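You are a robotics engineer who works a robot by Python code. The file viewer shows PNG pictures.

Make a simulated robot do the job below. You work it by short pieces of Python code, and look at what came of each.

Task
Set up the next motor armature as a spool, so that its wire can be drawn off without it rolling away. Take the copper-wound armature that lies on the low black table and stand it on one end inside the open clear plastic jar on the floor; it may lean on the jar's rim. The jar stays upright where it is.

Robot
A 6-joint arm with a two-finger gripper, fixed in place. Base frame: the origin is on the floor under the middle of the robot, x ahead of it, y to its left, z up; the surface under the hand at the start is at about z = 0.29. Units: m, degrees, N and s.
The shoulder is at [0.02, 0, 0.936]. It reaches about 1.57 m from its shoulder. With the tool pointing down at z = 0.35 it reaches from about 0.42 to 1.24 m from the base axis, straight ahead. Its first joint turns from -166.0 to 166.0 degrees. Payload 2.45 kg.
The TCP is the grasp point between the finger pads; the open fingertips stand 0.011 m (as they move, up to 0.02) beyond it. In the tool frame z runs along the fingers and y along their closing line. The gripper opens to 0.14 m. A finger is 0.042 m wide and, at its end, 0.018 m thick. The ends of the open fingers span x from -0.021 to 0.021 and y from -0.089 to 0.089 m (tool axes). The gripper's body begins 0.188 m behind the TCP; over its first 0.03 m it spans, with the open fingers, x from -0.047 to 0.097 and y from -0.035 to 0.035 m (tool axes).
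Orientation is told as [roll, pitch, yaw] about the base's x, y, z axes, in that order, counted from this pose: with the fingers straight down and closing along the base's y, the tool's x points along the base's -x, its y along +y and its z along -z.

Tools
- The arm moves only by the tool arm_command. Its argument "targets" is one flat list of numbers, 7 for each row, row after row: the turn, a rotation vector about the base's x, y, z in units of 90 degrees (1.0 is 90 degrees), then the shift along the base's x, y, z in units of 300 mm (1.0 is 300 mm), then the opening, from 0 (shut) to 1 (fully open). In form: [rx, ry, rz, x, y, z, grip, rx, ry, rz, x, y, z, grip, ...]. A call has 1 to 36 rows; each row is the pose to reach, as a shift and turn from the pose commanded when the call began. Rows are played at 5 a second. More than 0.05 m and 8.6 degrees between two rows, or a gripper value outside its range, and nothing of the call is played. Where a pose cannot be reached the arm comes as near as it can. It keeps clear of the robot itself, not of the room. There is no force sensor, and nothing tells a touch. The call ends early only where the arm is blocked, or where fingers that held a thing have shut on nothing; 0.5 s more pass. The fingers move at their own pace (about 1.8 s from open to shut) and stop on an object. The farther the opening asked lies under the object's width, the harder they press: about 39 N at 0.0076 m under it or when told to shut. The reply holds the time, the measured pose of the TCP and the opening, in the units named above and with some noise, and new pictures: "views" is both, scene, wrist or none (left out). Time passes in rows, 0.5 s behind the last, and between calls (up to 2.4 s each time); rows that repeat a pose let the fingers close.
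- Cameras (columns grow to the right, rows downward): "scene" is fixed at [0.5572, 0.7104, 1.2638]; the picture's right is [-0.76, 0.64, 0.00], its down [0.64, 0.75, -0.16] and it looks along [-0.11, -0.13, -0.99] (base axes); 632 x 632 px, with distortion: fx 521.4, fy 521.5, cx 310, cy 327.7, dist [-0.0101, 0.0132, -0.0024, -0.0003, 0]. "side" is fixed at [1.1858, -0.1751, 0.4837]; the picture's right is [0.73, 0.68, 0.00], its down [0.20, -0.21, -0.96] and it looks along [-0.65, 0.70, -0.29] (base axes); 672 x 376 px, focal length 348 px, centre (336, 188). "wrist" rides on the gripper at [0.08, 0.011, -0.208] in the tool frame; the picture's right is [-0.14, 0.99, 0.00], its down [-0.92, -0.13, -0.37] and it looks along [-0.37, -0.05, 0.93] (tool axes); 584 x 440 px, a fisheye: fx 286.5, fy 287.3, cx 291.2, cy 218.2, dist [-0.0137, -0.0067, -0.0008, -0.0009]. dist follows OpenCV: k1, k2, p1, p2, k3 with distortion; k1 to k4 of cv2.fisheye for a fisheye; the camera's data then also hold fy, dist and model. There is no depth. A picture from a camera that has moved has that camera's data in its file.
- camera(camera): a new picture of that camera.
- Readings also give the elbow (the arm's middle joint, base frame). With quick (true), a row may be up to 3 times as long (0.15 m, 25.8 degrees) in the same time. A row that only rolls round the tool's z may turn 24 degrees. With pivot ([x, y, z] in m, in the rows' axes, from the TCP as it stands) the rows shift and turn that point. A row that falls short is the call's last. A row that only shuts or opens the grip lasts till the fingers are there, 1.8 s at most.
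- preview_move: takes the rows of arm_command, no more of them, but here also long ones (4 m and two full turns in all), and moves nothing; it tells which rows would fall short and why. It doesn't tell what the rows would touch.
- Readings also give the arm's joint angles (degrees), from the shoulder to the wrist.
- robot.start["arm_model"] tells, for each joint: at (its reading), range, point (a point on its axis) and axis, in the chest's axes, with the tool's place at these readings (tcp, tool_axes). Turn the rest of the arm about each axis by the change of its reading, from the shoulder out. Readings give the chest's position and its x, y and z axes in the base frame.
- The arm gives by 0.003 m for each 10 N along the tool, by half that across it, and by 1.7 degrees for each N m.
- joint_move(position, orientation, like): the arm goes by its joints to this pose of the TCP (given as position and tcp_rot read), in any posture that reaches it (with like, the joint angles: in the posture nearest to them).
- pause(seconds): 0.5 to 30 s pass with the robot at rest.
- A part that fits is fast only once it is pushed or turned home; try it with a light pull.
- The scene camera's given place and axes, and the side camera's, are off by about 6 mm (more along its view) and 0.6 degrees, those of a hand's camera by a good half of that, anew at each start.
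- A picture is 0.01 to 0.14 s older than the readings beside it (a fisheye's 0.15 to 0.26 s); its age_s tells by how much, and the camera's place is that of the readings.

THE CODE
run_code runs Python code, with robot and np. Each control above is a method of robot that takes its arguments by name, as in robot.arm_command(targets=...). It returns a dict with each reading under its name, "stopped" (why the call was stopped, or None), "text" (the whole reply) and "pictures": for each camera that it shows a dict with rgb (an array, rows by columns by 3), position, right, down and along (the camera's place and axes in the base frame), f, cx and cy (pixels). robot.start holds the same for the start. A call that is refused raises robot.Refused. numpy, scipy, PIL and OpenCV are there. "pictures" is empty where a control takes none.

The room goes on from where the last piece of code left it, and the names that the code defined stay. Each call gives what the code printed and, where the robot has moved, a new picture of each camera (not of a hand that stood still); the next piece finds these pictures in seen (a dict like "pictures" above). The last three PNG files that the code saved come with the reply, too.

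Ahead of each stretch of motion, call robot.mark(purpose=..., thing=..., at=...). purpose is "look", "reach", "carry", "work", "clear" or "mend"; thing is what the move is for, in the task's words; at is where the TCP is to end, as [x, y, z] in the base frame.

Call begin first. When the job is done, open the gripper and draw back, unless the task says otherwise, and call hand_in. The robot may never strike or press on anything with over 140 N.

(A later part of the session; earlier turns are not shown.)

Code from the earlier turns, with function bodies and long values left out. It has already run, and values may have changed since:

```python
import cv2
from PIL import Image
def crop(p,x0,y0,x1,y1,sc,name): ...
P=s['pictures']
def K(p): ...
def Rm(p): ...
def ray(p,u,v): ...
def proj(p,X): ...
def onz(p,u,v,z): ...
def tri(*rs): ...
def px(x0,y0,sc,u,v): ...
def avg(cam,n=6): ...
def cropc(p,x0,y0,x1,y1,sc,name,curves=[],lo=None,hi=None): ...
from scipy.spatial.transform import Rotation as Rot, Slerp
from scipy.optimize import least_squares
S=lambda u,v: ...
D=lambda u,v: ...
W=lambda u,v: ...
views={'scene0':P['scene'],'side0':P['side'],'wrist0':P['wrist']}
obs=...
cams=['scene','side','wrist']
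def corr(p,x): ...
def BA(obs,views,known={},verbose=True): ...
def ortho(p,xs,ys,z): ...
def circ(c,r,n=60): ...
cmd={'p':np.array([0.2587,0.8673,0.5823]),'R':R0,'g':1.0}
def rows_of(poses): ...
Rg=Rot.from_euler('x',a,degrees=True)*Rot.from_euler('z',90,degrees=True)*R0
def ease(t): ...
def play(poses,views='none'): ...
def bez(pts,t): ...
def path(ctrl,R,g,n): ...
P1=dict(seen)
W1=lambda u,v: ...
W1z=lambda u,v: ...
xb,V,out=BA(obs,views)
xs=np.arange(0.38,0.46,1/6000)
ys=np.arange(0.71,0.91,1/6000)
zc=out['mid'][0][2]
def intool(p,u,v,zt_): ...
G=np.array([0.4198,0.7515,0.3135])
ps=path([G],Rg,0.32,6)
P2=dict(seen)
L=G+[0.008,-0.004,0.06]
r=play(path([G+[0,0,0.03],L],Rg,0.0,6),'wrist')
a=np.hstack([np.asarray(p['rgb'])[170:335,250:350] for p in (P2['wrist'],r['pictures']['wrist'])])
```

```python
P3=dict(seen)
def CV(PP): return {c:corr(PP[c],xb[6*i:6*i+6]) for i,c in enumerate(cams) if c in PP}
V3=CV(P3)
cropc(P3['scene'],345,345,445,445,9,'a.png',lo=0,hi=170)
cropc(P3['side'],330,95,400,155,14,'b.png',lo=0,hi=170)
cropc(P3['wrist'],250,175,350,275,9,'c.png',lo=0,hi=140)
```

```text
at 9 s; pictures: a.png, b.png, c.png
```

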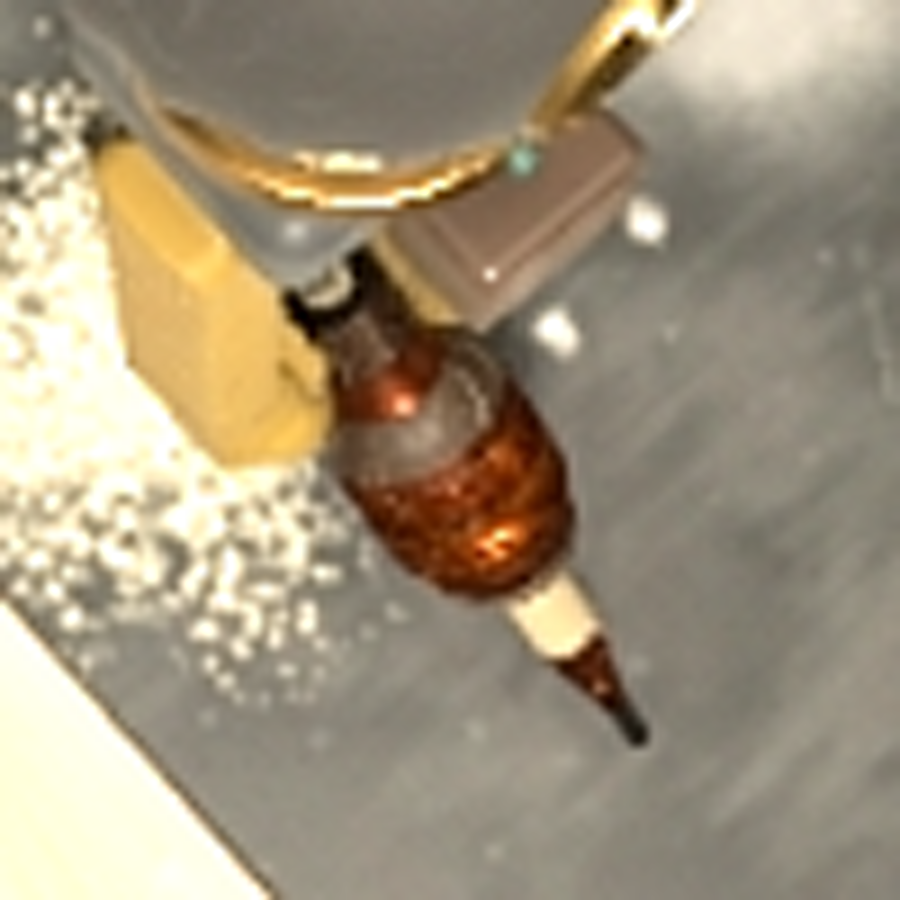

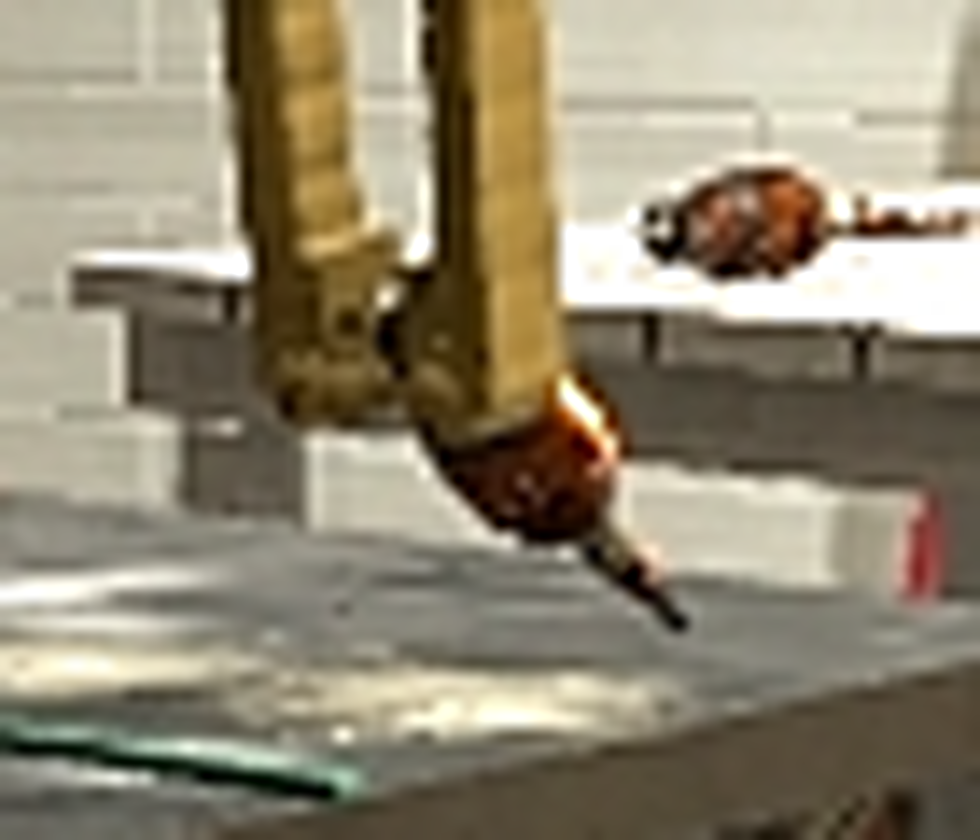

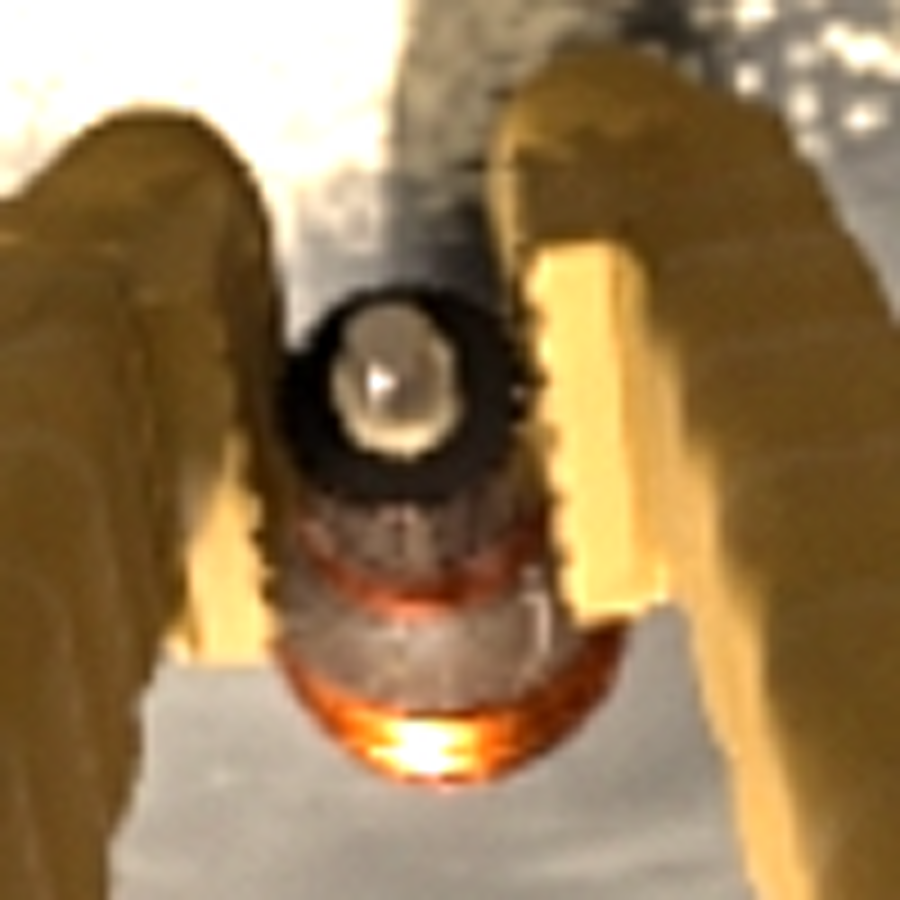

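```python
tip,e=tri(ray(V3['scene'],*px(345,345,9,642,745)),ray(V3['side'],*px(330,95,14,686,630)));print(tip,e)
face,e=tri(ray(V3['scene'],*px(345,345,9,332,292)),ray(V3['wrist'],*px(250,175,9,402,397)));print(face,e)
tt=lambda X: cmd['R'].inv().apply(X-cmd['p'])
print(tt(tip),tt(face),np.linalg.norm(tip-face),np.degrees(np.arctan2(face[2]-tip[2],tip[1]-face[1])))
print('before',Rg.inv().apply(np.array([0.42,0.7485,0.3087])-G),Rg.inv().apply(out['tip'][0]-G))
u=tt(tip)-tt(face);u/=np.linalg.norm(u)
for d in [0,0.005,0.01,0.015,0.02,0.024]: print(d,tt(face)+d*u,Rg.inv().apply(np.array([0.42,0.7485+d,0.3087])-G))
```

```text
[0.428  0.8618 0.2902] [np.float64(2.997808582948828e-07), np.float64(2.9978085826801207e-07)]
[0.4277 0.7485 0.3798] [np.float64(0.0012542760558290015), np.float64(0.001254276055829011)]
[-0.0981 -0.0002  0.1019] [-0.0021  0.0001 -0.006 ] 0.14447984191782007 38.352519788610095
before [ 0.0038 -0.0002  0.0042] [-0.1347 -0.0008  0.0283]
0 [-0.0021  0.0001 -0.006 ] [ 0.0038 -0.0002  0.0042]
0.005 [-0.0054  0.0001 -0.0023] [-0.0011 -0.0002  0.0051]
0.01 [-0.0087  0.0001  0.0014] [-0.0061 -0.0002  0.0059]
0.015 [-0.0121  0.0001  0.0052] [-0.011  -0.0002  0.0068]
0.02 [-0.0154  0.0001  0.0089] [-0.0159 -0.0002  0.0077]
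0.024 [-0.018   0.0001  0.0119] [-0.0198 -0.0002  0.0084]
at 9 s; pictures: none, as the robot has not moved
```

```python
tip_t=tt(tip)
n=14;ps=[]
for i in range(1,n+1):
    e=ease(i/n)
    R=Rot.from_euler('x',-51.5*e,degrees=True)*Rg
    k=ease(np.clip((i-8)/6,0,1))
    ps.append((tip+k*np.array([0.005,-0.005,0.025])-R.apply(tip_t),R,0.0))
print(robot.preview_move(targets=rows_of(ps))['text'],ps[-1][0])
robot.mark(purpose='carry',thing='copper-wound armature',at=ps[-1][0].tolist())
r=play(ps)
```

```text
every row is in reach [0.4328 0.8509 0.4565]
None time: 11.9
position: [0.4339, 0.8516, 0.4561]
tcp_rot: [-0.2, 41.3, 89.8]
finger_gap: 0.0209
joint angles: [-68.8, 78.7, 0.0, 52.8, -13.9, 87.8, -15.6]
elbow: [0.2715, 0.6495, 1.0259]
joints allow a turn about the tool's z of: [180.0, -150.0]
chest position: [0.0003, 0.0016, 0.9363]
chest axes: [[1.0, -0.0002, -0.0001], [0.0002, 1.0, -0.0003], [0.0001, 0.0003, 1.0]]
at 12 s; pictures: scene, wrist, side
```

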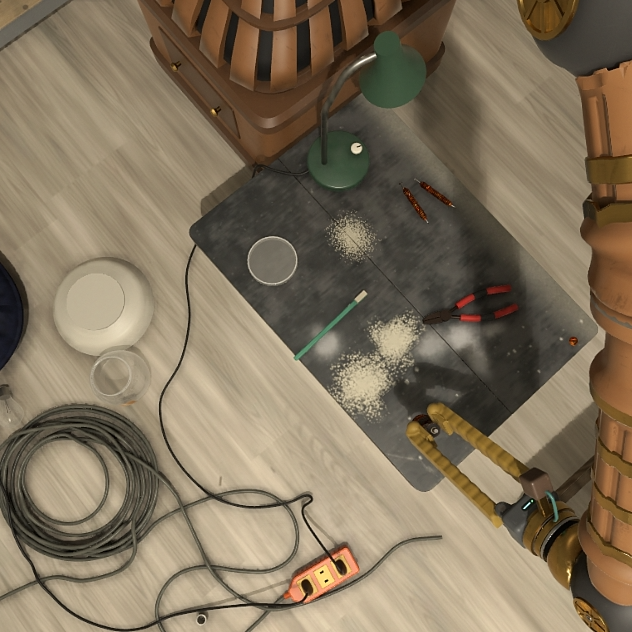

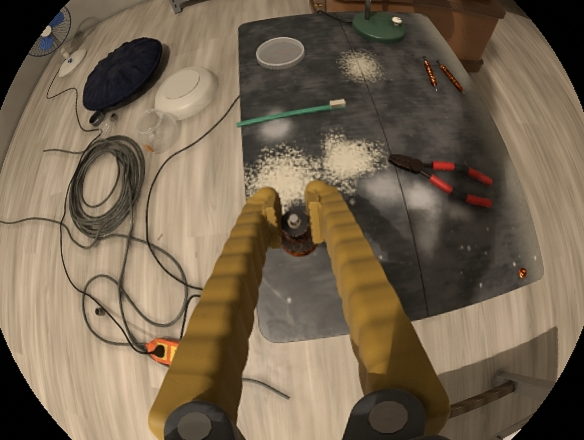

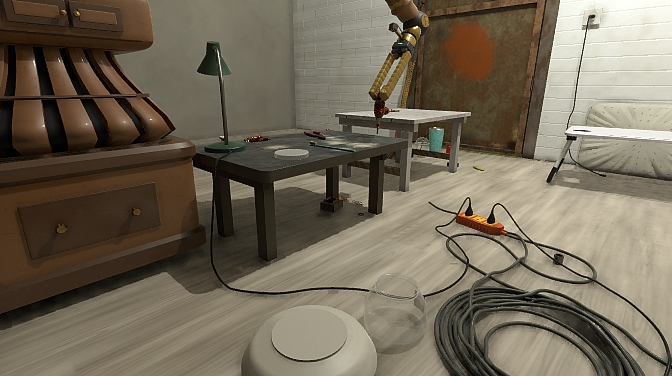

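```python
P4=dict(seen);V4=CV(P4)
cropc(P4['scene'],395,390,475,470,11,'a.png',lo=0,hi=150)
cropc(P4['side'],350,75,420,145,13,'b.png',lo=0,hi=170)
cropc(P4['wrist'],250,175,350,275,9,'c.png',lo=0,hi=140)
```

```text
at 12 s; pictures: a.png, b.png, c.png
```

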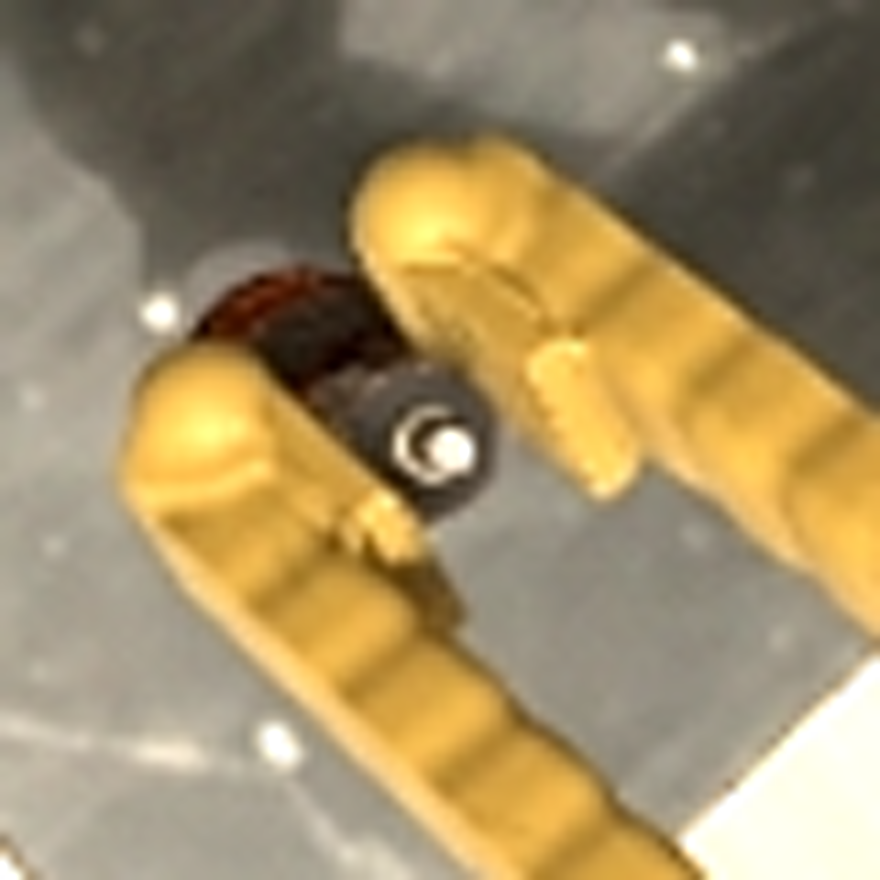

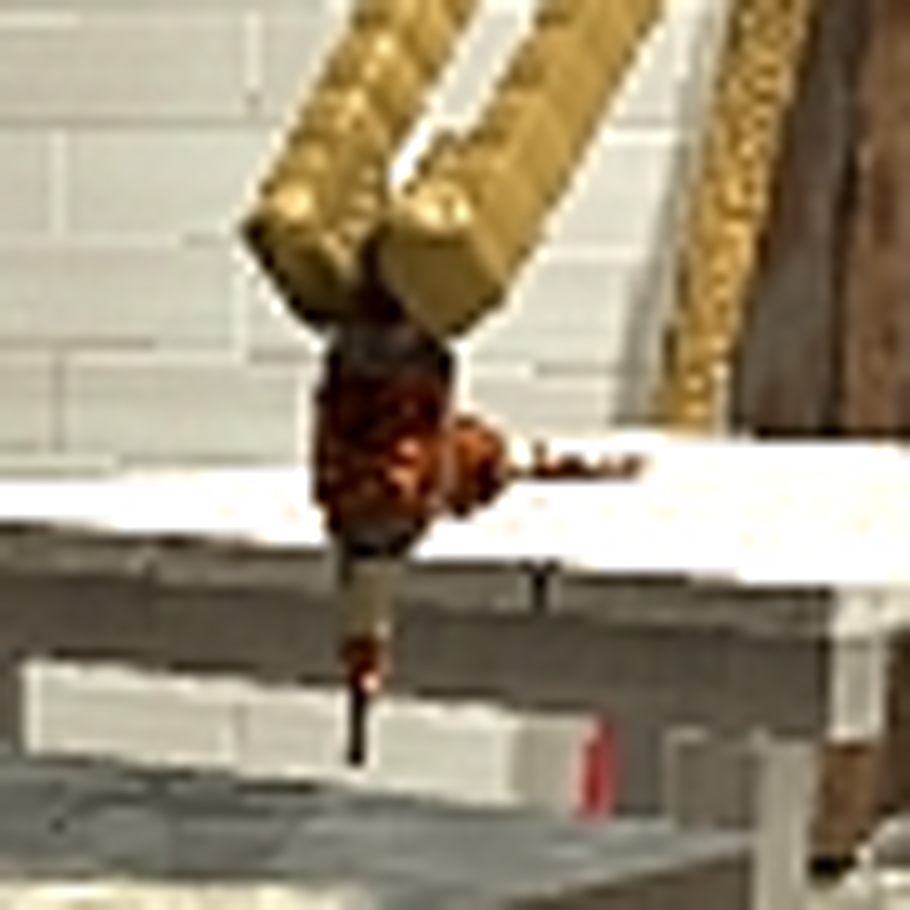

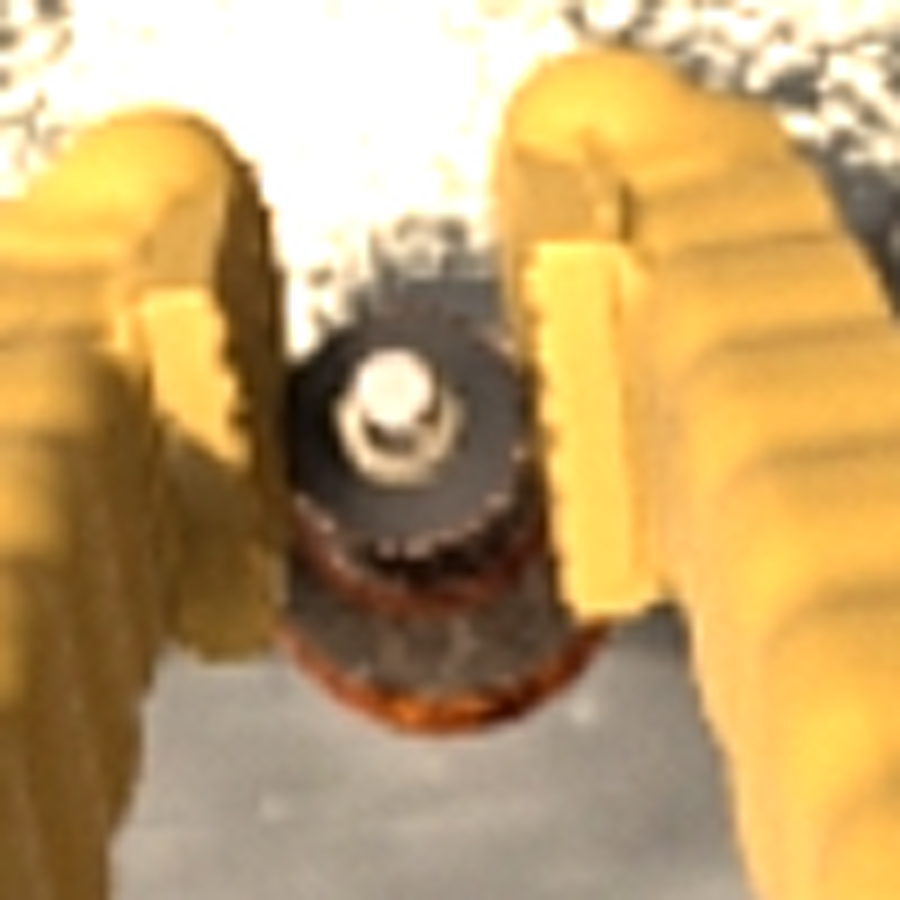

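```python
butt,e=tri(ray(V4['scene'],*px(395,390,11,451,450)),ray(V4['wrist'],*px(250,175,9,394,388)));print(butt,e,tt(butt))
def onplane(p,u,v,p0,nrm):
    o,d=ray(p,u,v); return o+d*((p0-o)@nrm)/(d@nrm)
tip=onplane(V4['side'],*px(350,75,13,355,766),cmd['p'],cmd['R'].apply([0,1,0]));print(tip,tt(tip),np.linalg.norm(tip-butt))
u=(tip-butt)/np.linalg.norm(tip-butt);print(u)
for d in [0.013,0.025,0.037]: print(tt(butt+d*u))
```

```text
[0.432  0.8579 0.4646] [np.float64(0.0002756565403894901), np.float64(0.00027565654038937197)] [ 0.0001  0.0008 -0.0107]
[0.4328 0.8435 0.3145] [-0.0886 -0.      0.1113] 0.15083175144876143
[ 0.0051 -0.0953 -0.9954]
[-0.0075  0.0007 -0.0002]
[-0.0146  0.0006  0.0095]
[-0.0216  0.0006  0.0192]
at 12 s; pictures: none, as the robot has not moved
```

```python
tip_t=np.array([-0.090,0,0.110])
J=out['rim'][0].copy()
Rj=Rot.from_euler('z',60,degrees=True)*Rot.from_euler('x',-48,degrees=True)*Rg
E=np.array([J[0],J[1],0.118])-Rj.apply(tip_t)
def flow(ctrl,R,g,n,ramp=0.3):
    ts=np.linspace(0,1,400);C=np.array([bez([cmd['p']]+ctrl,t) for t in ts])
    sl_=np.r_[0,np.cumsum(np.linalg.norm(np.diff(C,axis=0),axis=1))];sl_/=sl_[-1]
    v=ease(np.clip(np.minimum(ts,1-ts)/ramp,0,1));pr=np.cumsum(v);pr/=pr[-1]
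    es=np.clip(np.interp(np.arange(1,n+1)/n,ts,pr),0,1)
    sl=Slerp([0,1],Rot.concatenate([cmd['R'],R]))
    return [(np.array([np.interp(e,sl_,C[:,k]) for k in range(3)]),sl(e),cmd['g']+(g-cmd['g'])*e) for e in es]
ps=flow([[0.54,0.78,0.52],E+[0,0,0.17],E],Rj,0.0,26)
tp=np.array([p+R.apply(tip_t) for p,R,g in ps]);print(tp[::2],np.linalg.norm(np.diff(tp,axis=0),axis=1).max())
pv=robot.preview_move(targets=rows_of(ps))['text'];print(pv)
if 'every row' in pv:
    robot.mark(purpose='carry',thing='copper-wound armature',at=E.tolist())
    r=play(ps)
```

```text
[[0.4332 0.8451 0.3147]
 [0.4433 0.8381 0.3199]
 [0.4741 0.8119 0.3298]
 [0.5227 0.7636 0.3348]
 [0.5757 0.7055 0.3315]
 [0.6269 0.6461 0.3216]
 [0.6764 0.5866 0.306 ]
 [0.7241 0.5275 0.2846]
 [0.7697 0.4698 0.2559]
 [0.8115 0.4159 0.2169]
 [0.8403 0.378  0.1688]
 [0.849  0.3663 0.1311]
 [0.8496 0.3655 0.1185]] 0.03952374157750809
every row is in reach
None time: 17.2
position: [0.8512, 0.3631, 0.259]
tcp_rot: [0.0, 37.9, 149.9]
finger_gap: 0.0209
joint angles: [-34.9, 76.5, 0.0, 96.4, -106.0, 35.3, -11.2]
elbow: [0.5884, 0.3942, 1.0532]
joints allow a turn about the tool's z of: [180.0, -160.0]
chest position: [0.0004, 0.0014, 0.9363]
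chest axes: [[1.0, -0.0002, -0.0002], [0.0002, 1.0, -0.0001], [0.0002, 0.0001, 1.0]]
at 17 s; pictures: scene, wrist, side
```

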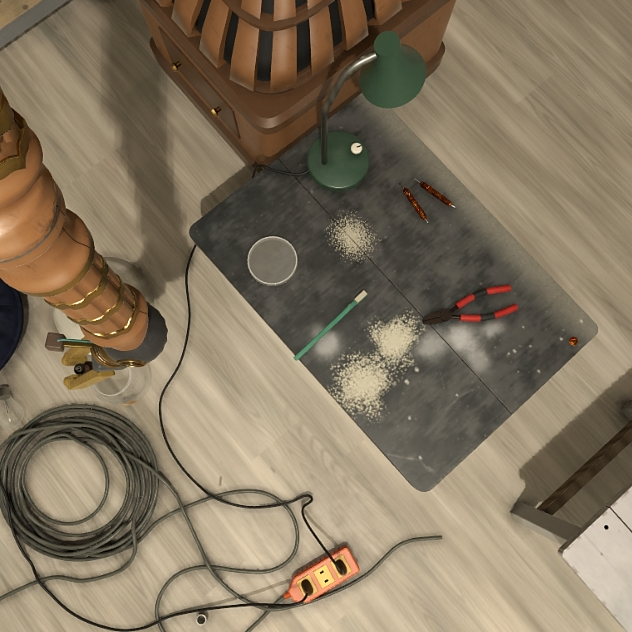

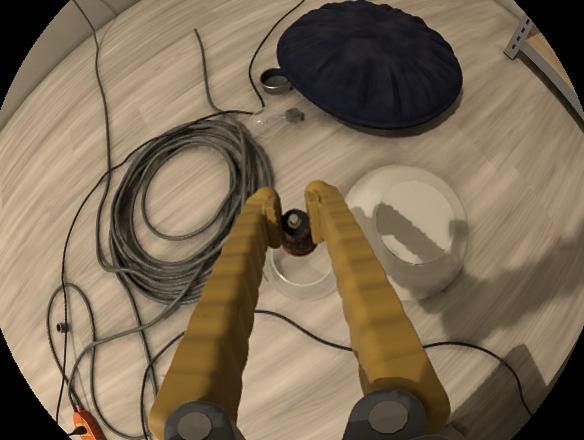

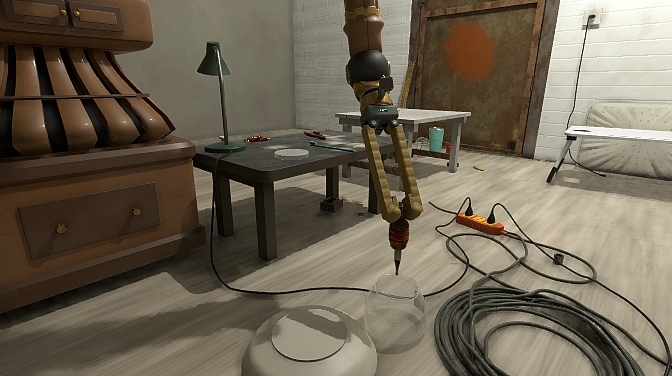

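```python
P5=dict(seen);V5=CV(P5)
butt_t=np.array([0.0001,0.0005,-0.0107])
bw=lambda X: cmd['p']+cmd['R'].apply(X)
ax=np.linspace(bw(butt_t),bw(tip_t),8)
cs=[circ(J,0.041),circ([J[0],J[1],0.0],0.058),ax,np.array([[J[0],J[1],0]])]
cropc(V5['scene'],55,325,165,425,9,'a.png',cs,lo=0,hi=210)
cropc(V5['side'],345,185,455,360,7,'b.png',cs,lo=0,hi=190)
cropc(V5['wrist'],240,180,360,315,8,'c.png',cs,lo=0,hi=190)
```

```text
at 17 s; pictures: a.png, b.png, c.png
```

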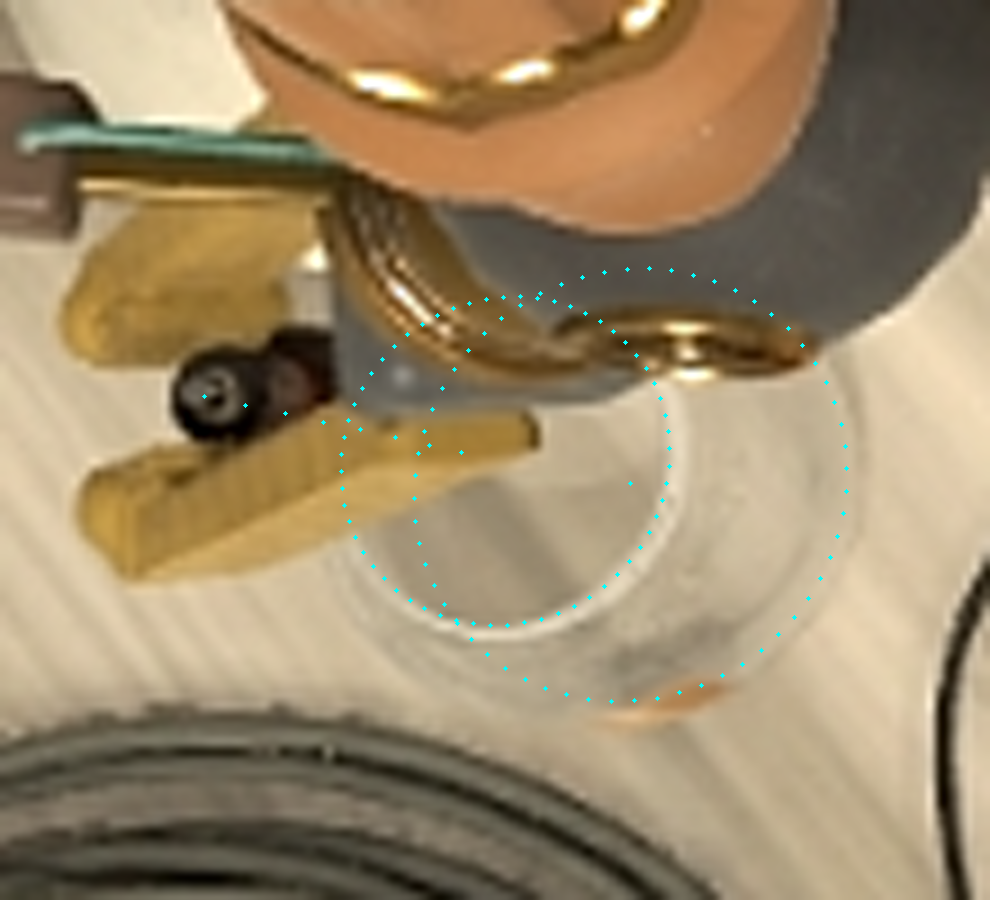

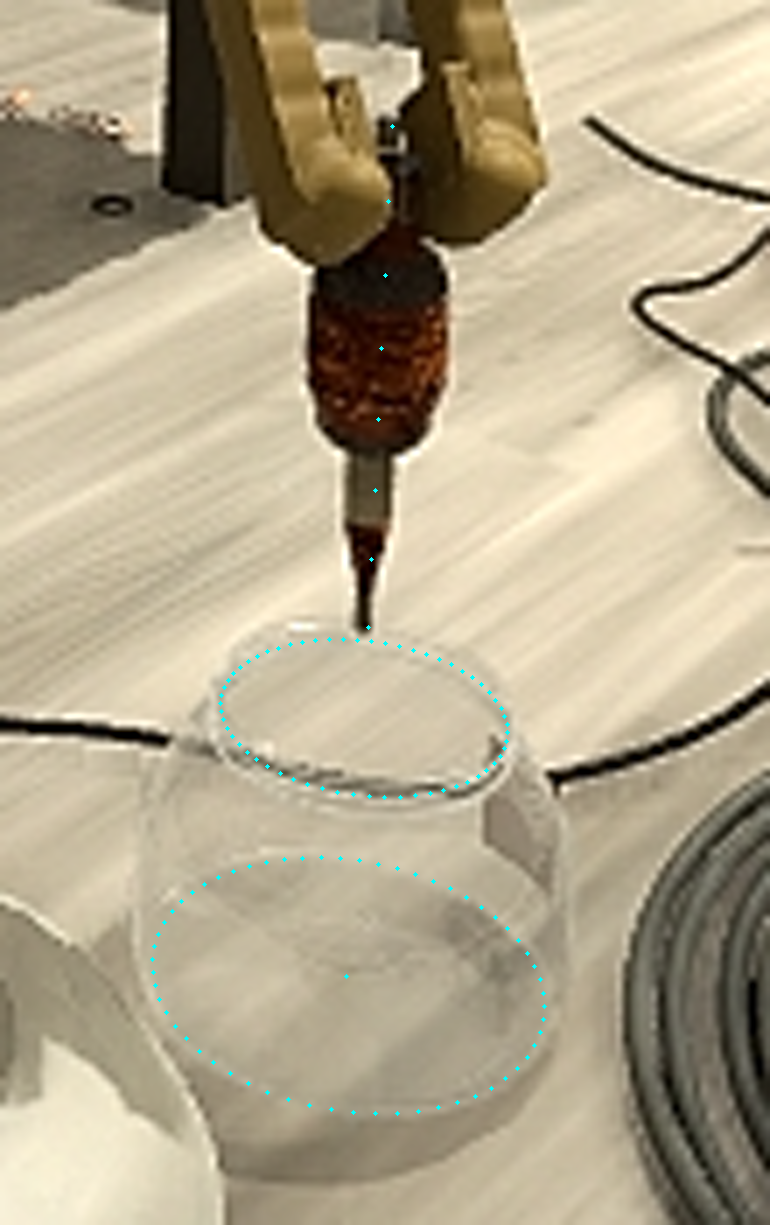

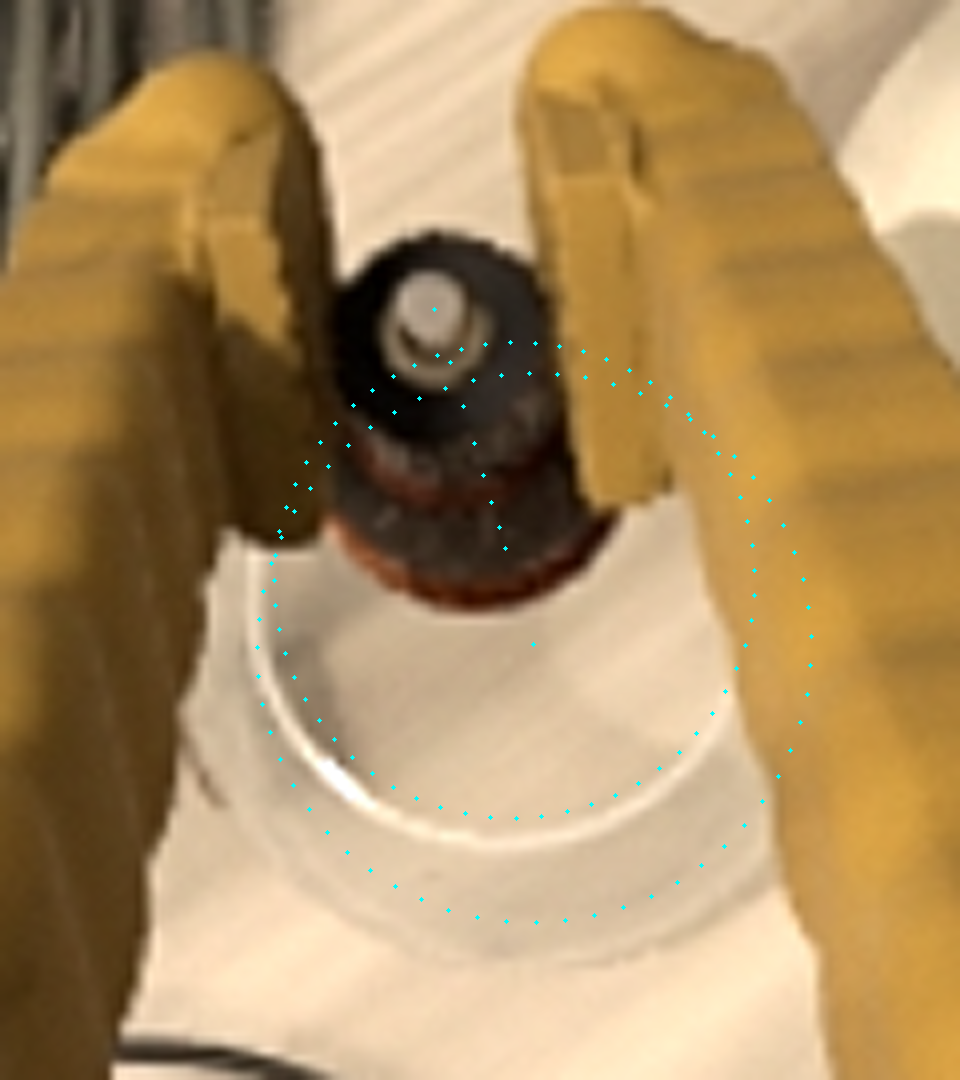

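```python
pts=np.array([onz(V5['wrist'],*px(240,180,8,u,v),0.091) for u,v in [(252,570),(258,650),(285,720),(345,783),(420,828),(500,842),(600,825),(680,775),(730,710)]])
f=least_squares(lambda c:np.linalg.norm(pts[:,:2]-c[:2],axis=1)-0.043,J[:2]);print(f.x,f.fun)
Jc=np.r_[0.7*f.x+0.3*J[:2],0]
tip_t=np.array([-0.091,0,0.1113])
ld=np.array([np.cos(np.radians(-30)),np.sin(np.radians(-30)),0]); lax=np.cross([0,0,1],ld)
u=bw(butt_t)-bw(tip_t);u/=np.linalg.norm(u);lean0=np.degrees(np.arcsin(u@ld));print('lean now',lean0)
foot=Jc-0.004*ld+[0,0,0.002]
t0=bw(tip_t);ps=[]
for i in range(1,12):
    e=ease(i/11);ps.append((t0+(foot-t0)*e-Rj.apply(tip_t),Rj,0.0))
for i in range(1,7):
    R=Rot.from_rotvec(lax*np.radians(15-lean0)*ease(i/6))*Rj
    ps.append((foot-R.apply(tip_t),R,0.0))
pv=robot.preview_move(targets=rows_of(ps))['text'];print(pv,ps[-1][0])
if 'every row' in pv:
    robot.mark(purpose='carry',thing='copper-wound armature',at=ps[-1][0].tolist())
    r=play(ps,'both')
    P6=dict(r['pictures']);P6['side']=robot.camera(camera='side')['pictures']['side'];V6=CV(P6)
    cs=[circ(J,0.041),np.linspace(bw(butt_t),bw(tip_t),8)]
    cropc(V6['scene'],55,325,165,425,9,'a.png',cs,lo=0,hi=210)
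    cropc(V6['side'],345,235,455,360,8,'b.png',cs,lo=0,hi=190)
    cropc(V6['wrist'],230,180,380,350,6,'c.png',cs,lo=0,hi=190)
```

```text
[0.8487 0.368 ] [ 0.0004  0.0002  0.0003 -0.0005 -0.0001 -0.0001  0.0001  0.0003  0.0003]
lean now -1.2505121510042012
every row is in reach [0.8829 0.3476 0.1391]
None time: 21.0
position: [0.8841, 0.3484, 0.1387]
tcp_rot: [0.0, 21.7, 149.8]
finger_gap: 0.0209
joint angles: [-28.1, 83.7, 0.0, 84.4, -89.9, 18.2, -33.8]
elbow: [0.6368, 0.3317, 0.9631]
joints allow a turn about the tool's z of: [210.0, -140.0]
chest position: [0.0003, 0.0014, 0.9363]
chest axes: [[1.0, -0.0002, -0.0002], [0.0002, 1.0, -0.0001], [0.0002, 0.0001, 1.0]]
at 21 s; pictures: scene, wrist, side, a.png, b.png, c.png
```

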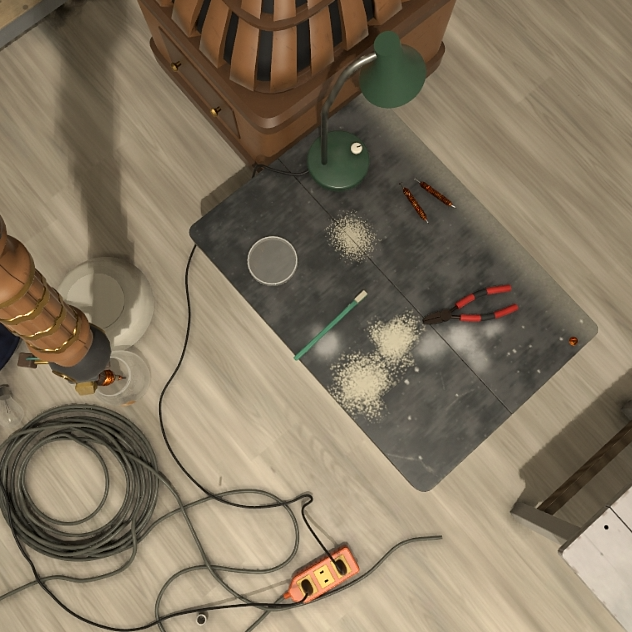

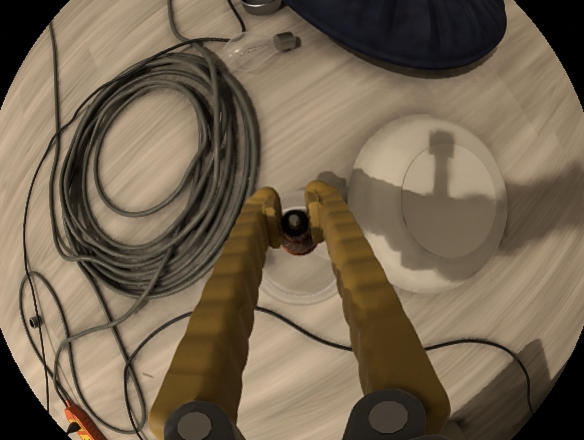

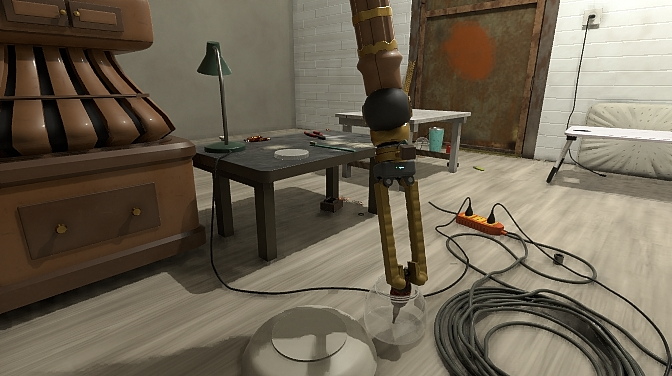

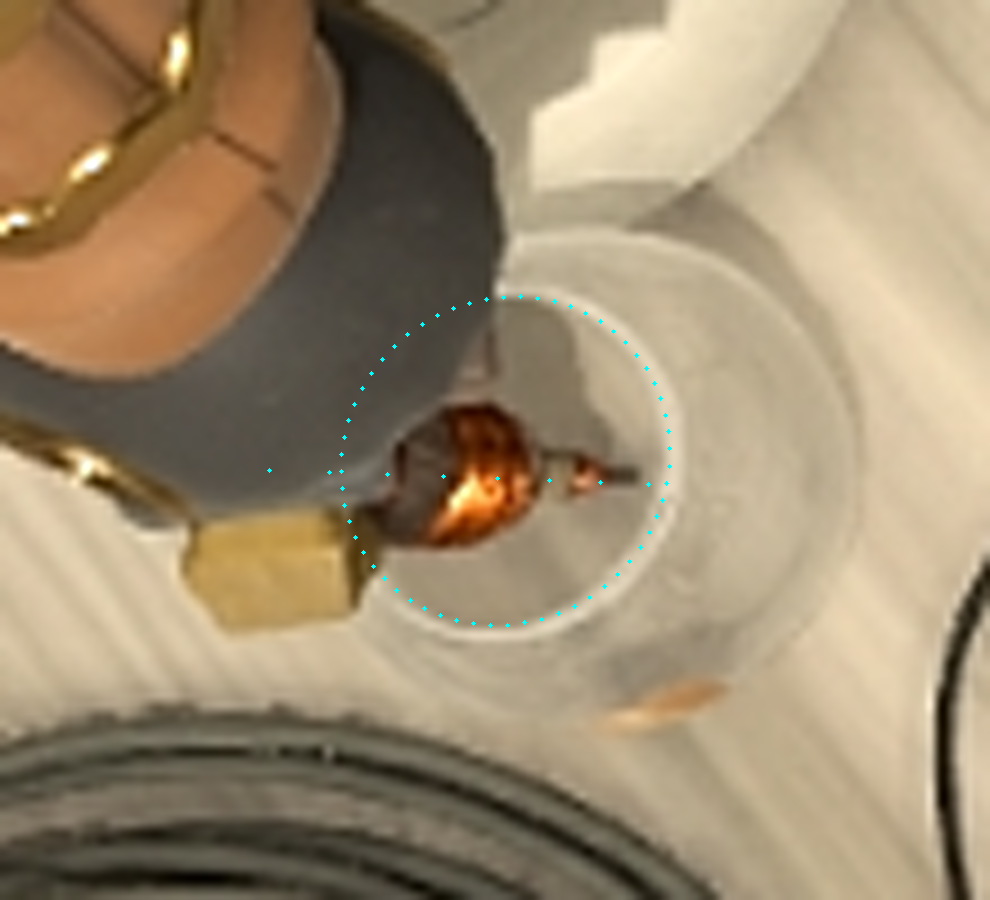

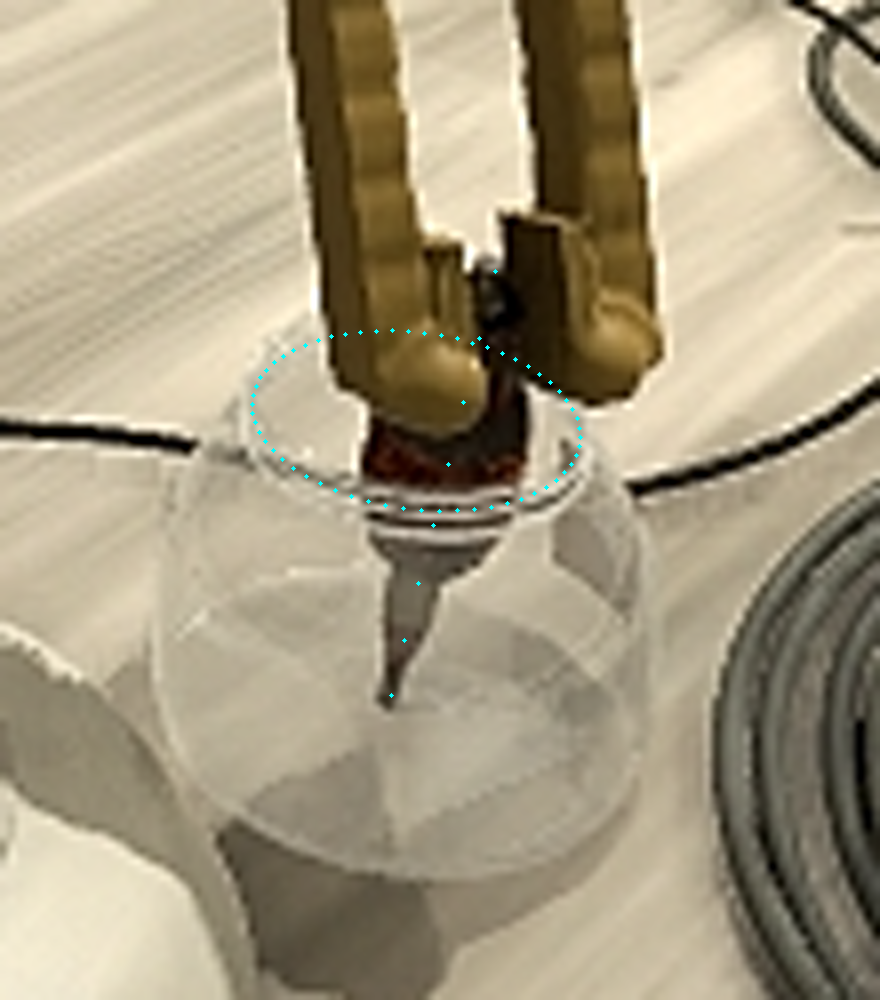

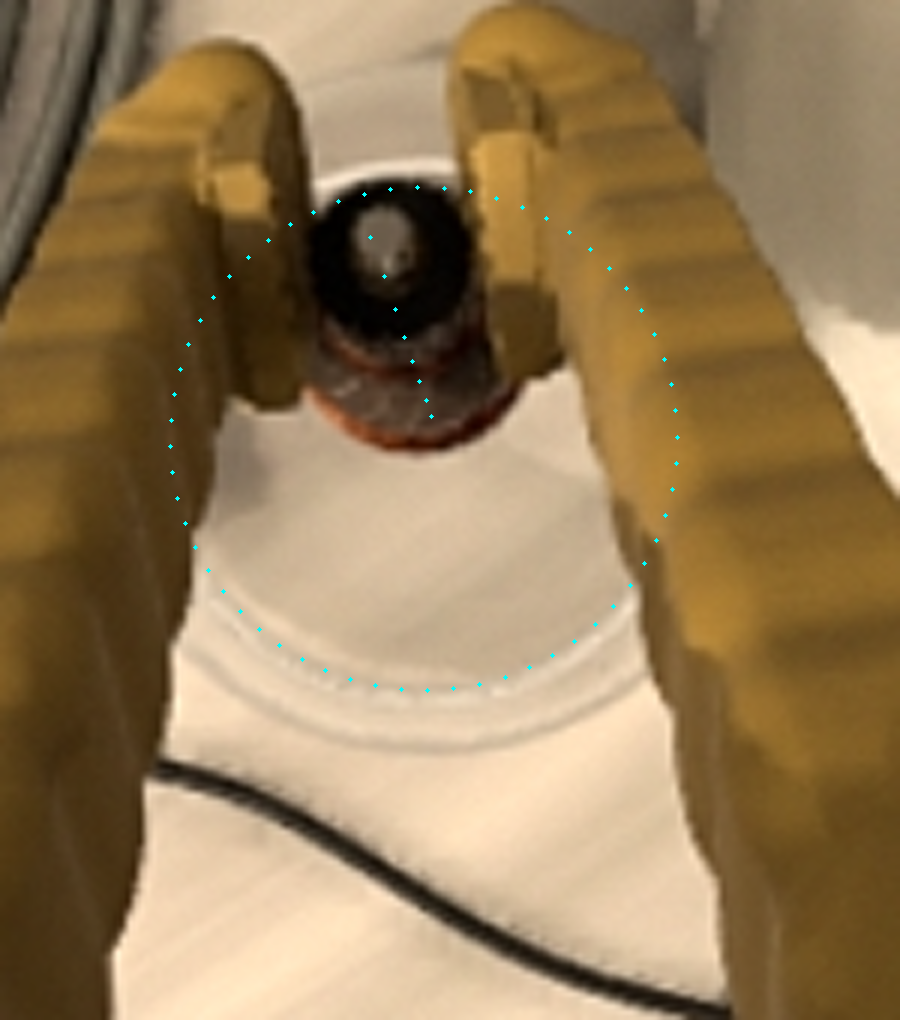

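```python
tip,e=tri(ray(V6['scene'],*px(55,325,9,639,475)),ray(V6['side'],*px(345,235,8,385,707)));print(tip,e,(tip-J)@ld)
u=bw(butt_t)-tip;print(np.linalg.norm(u));u/=np.linalg.norm(u);print(np.degrees(np.arccos(u[2])))
for c in (J,np.r_[Jc[:2],0.09]):
    C=circ(c,0.041,360);print('gap',np.linalg.norm(np.cross(C-tip,u),axis=1).min()-0.0192)
```

```text
[0.8462 0.3654 0.0009] [np.float64(2.0468885588974547e-05), np.float64(2.0468885588847024e-05)] -0.0028251705266919844
0.15265009221617504
13.988773421515454
gap 0.0019317615929793225
gap 0.00043168169911826995
at 21 s; pictures: none, as the robot has not moved
```

```python
p0=cmd['p'].copy();R=cmd['R'];zt=R.apply([0,0,1])
End=p0-0.10*zt+[0,0,0.08]
ps=[(p0,R,0.2),(p0,R,0.45)]
for i in range(1,10):
    e=ease(i/9);ps.append((bez([p0,p0-0.08*zt,End],e),R,0.45+0.35*e))
pv=robot.preview_move(targets=rows_of(ps))['text'];print(pv)
if 'every row' in pv:
    robot.mark(purpose='clear',thing='copper-wound armature',at=End.tolist())
    r=play(ps,'both')
    P7=dict(r['pictures']);P7['side']=robot.camera(camera='side')['pictures']['side'];V7=CV(P7)
    cs=[circ(J,0.041)]
    cropc(V7['side'],345,235,455,360,8,'b.png',cs,lo=0,hi=190)
    cropc(V7['wrist'],230,180,380,350,6,'c.png',cs,lo=0,hi=190)
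```

```text
every row is in reach
None time: 24.8
position: [0.8514, 0.366, 0.3112]
tcp_rot: [-0.1, 21.6, 150.1]
finger_gap: 0.1108
joint angles: [-30.2, 69.6, 0.0, 97.4, -84.7, 18.6, -37.4]
elbow: [0.6028, 0.337, 1.1366]
joints allow a turn about the tool's z of: [210.0, -130.0]
chest position: [0.0003, 0.0014, 0.9363]
chest axes: [[1.0, -0.0002, -0.0001], [0.0002, 1.0, -0.0001], [0.0001, 0.0001, 1.0]]
at 25 s; pictures: scene, wrist, side, b.png, c.png
```

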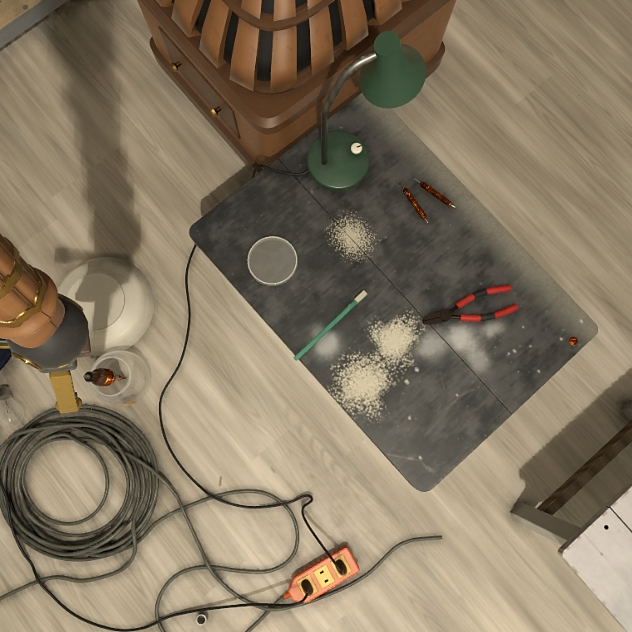

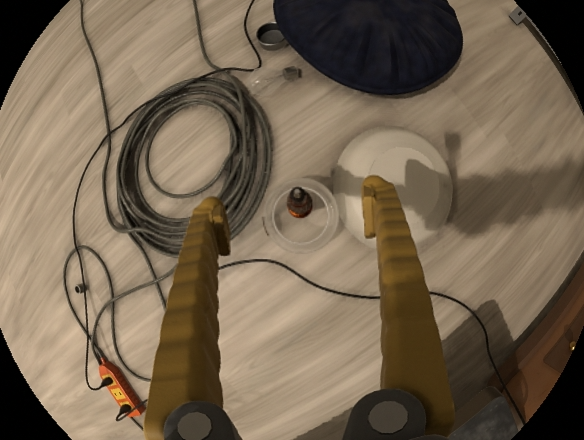

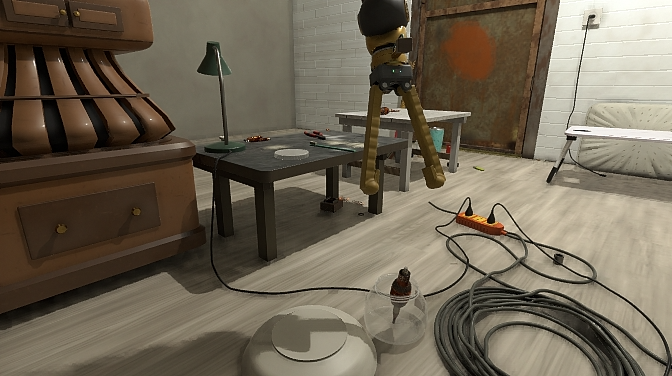

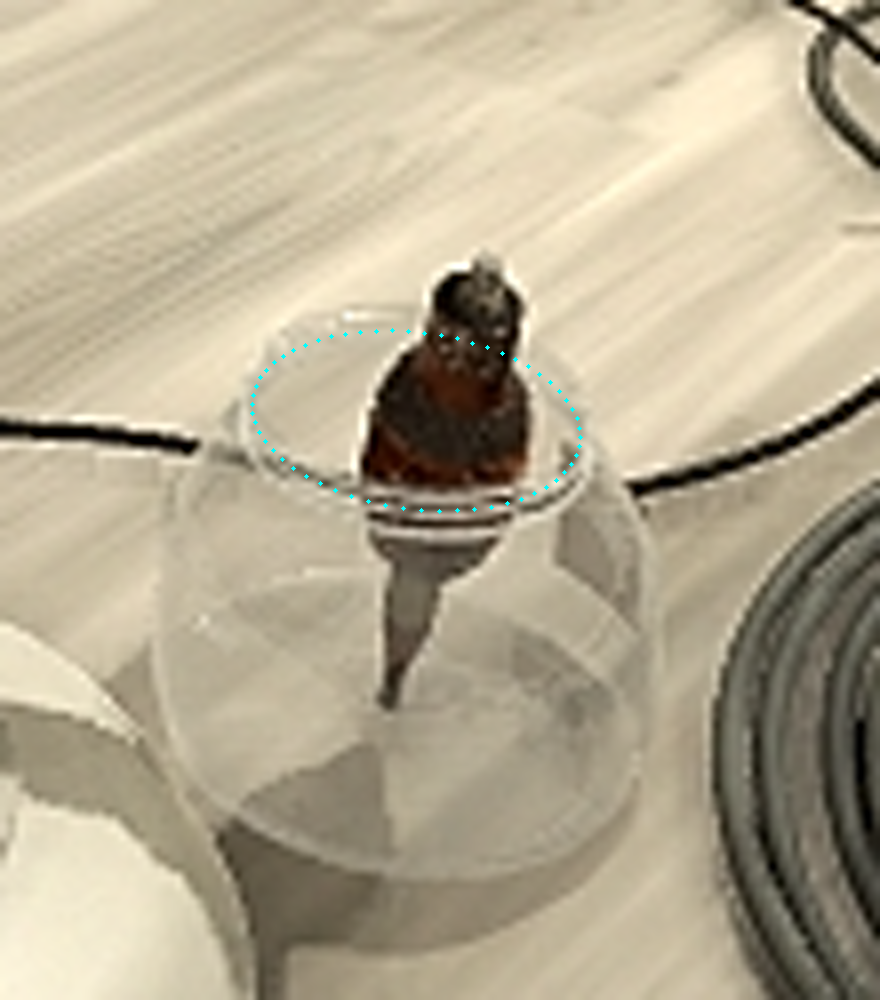

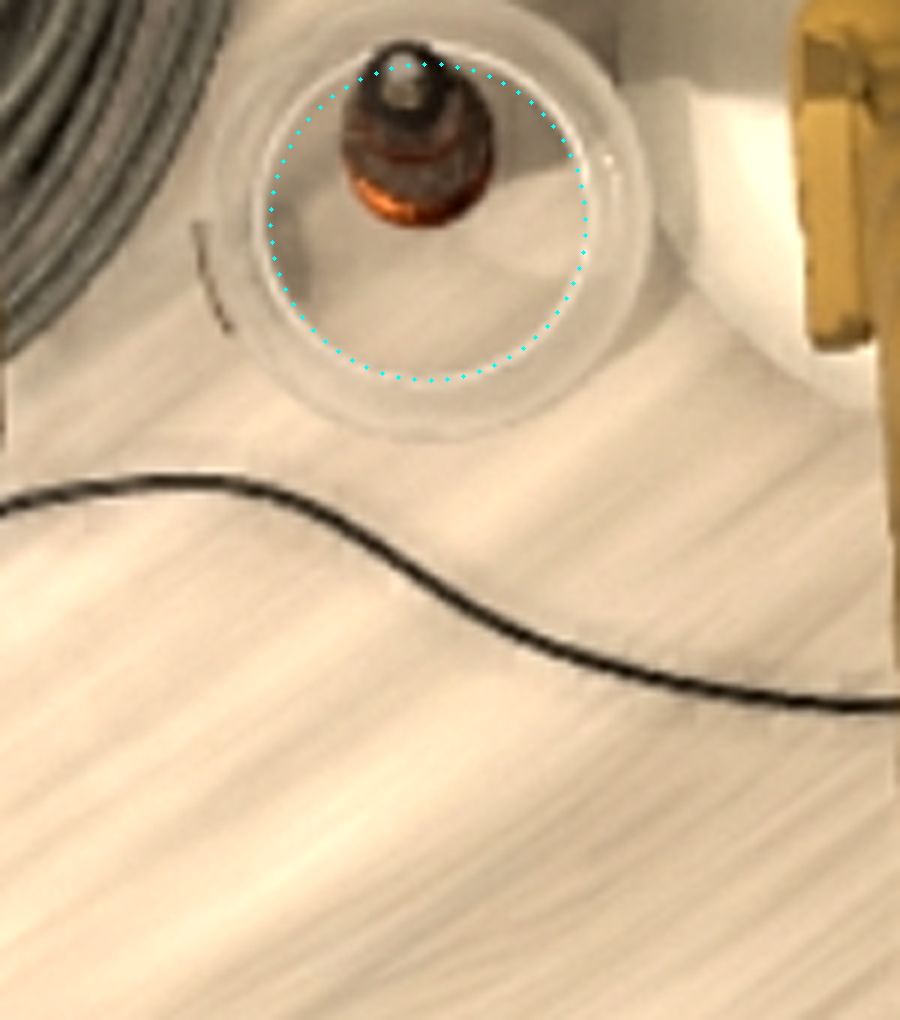

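```python
robot.pause(seconds=2)
q=robot.camera(camera='side')['pictures']['side']
a=np.hstack([np.asarray(p['rgb'])[255:355,355:435] for p in (P['side'],P7['side'],q)])
Image.fromarray(cv2.resize(a,None,fx=6,fy=6,interpolation=cv2.INTER_CUBIC)).save('a.png')
```

```text
at 27 s; pictures: scene, wrist, side, a.png
```

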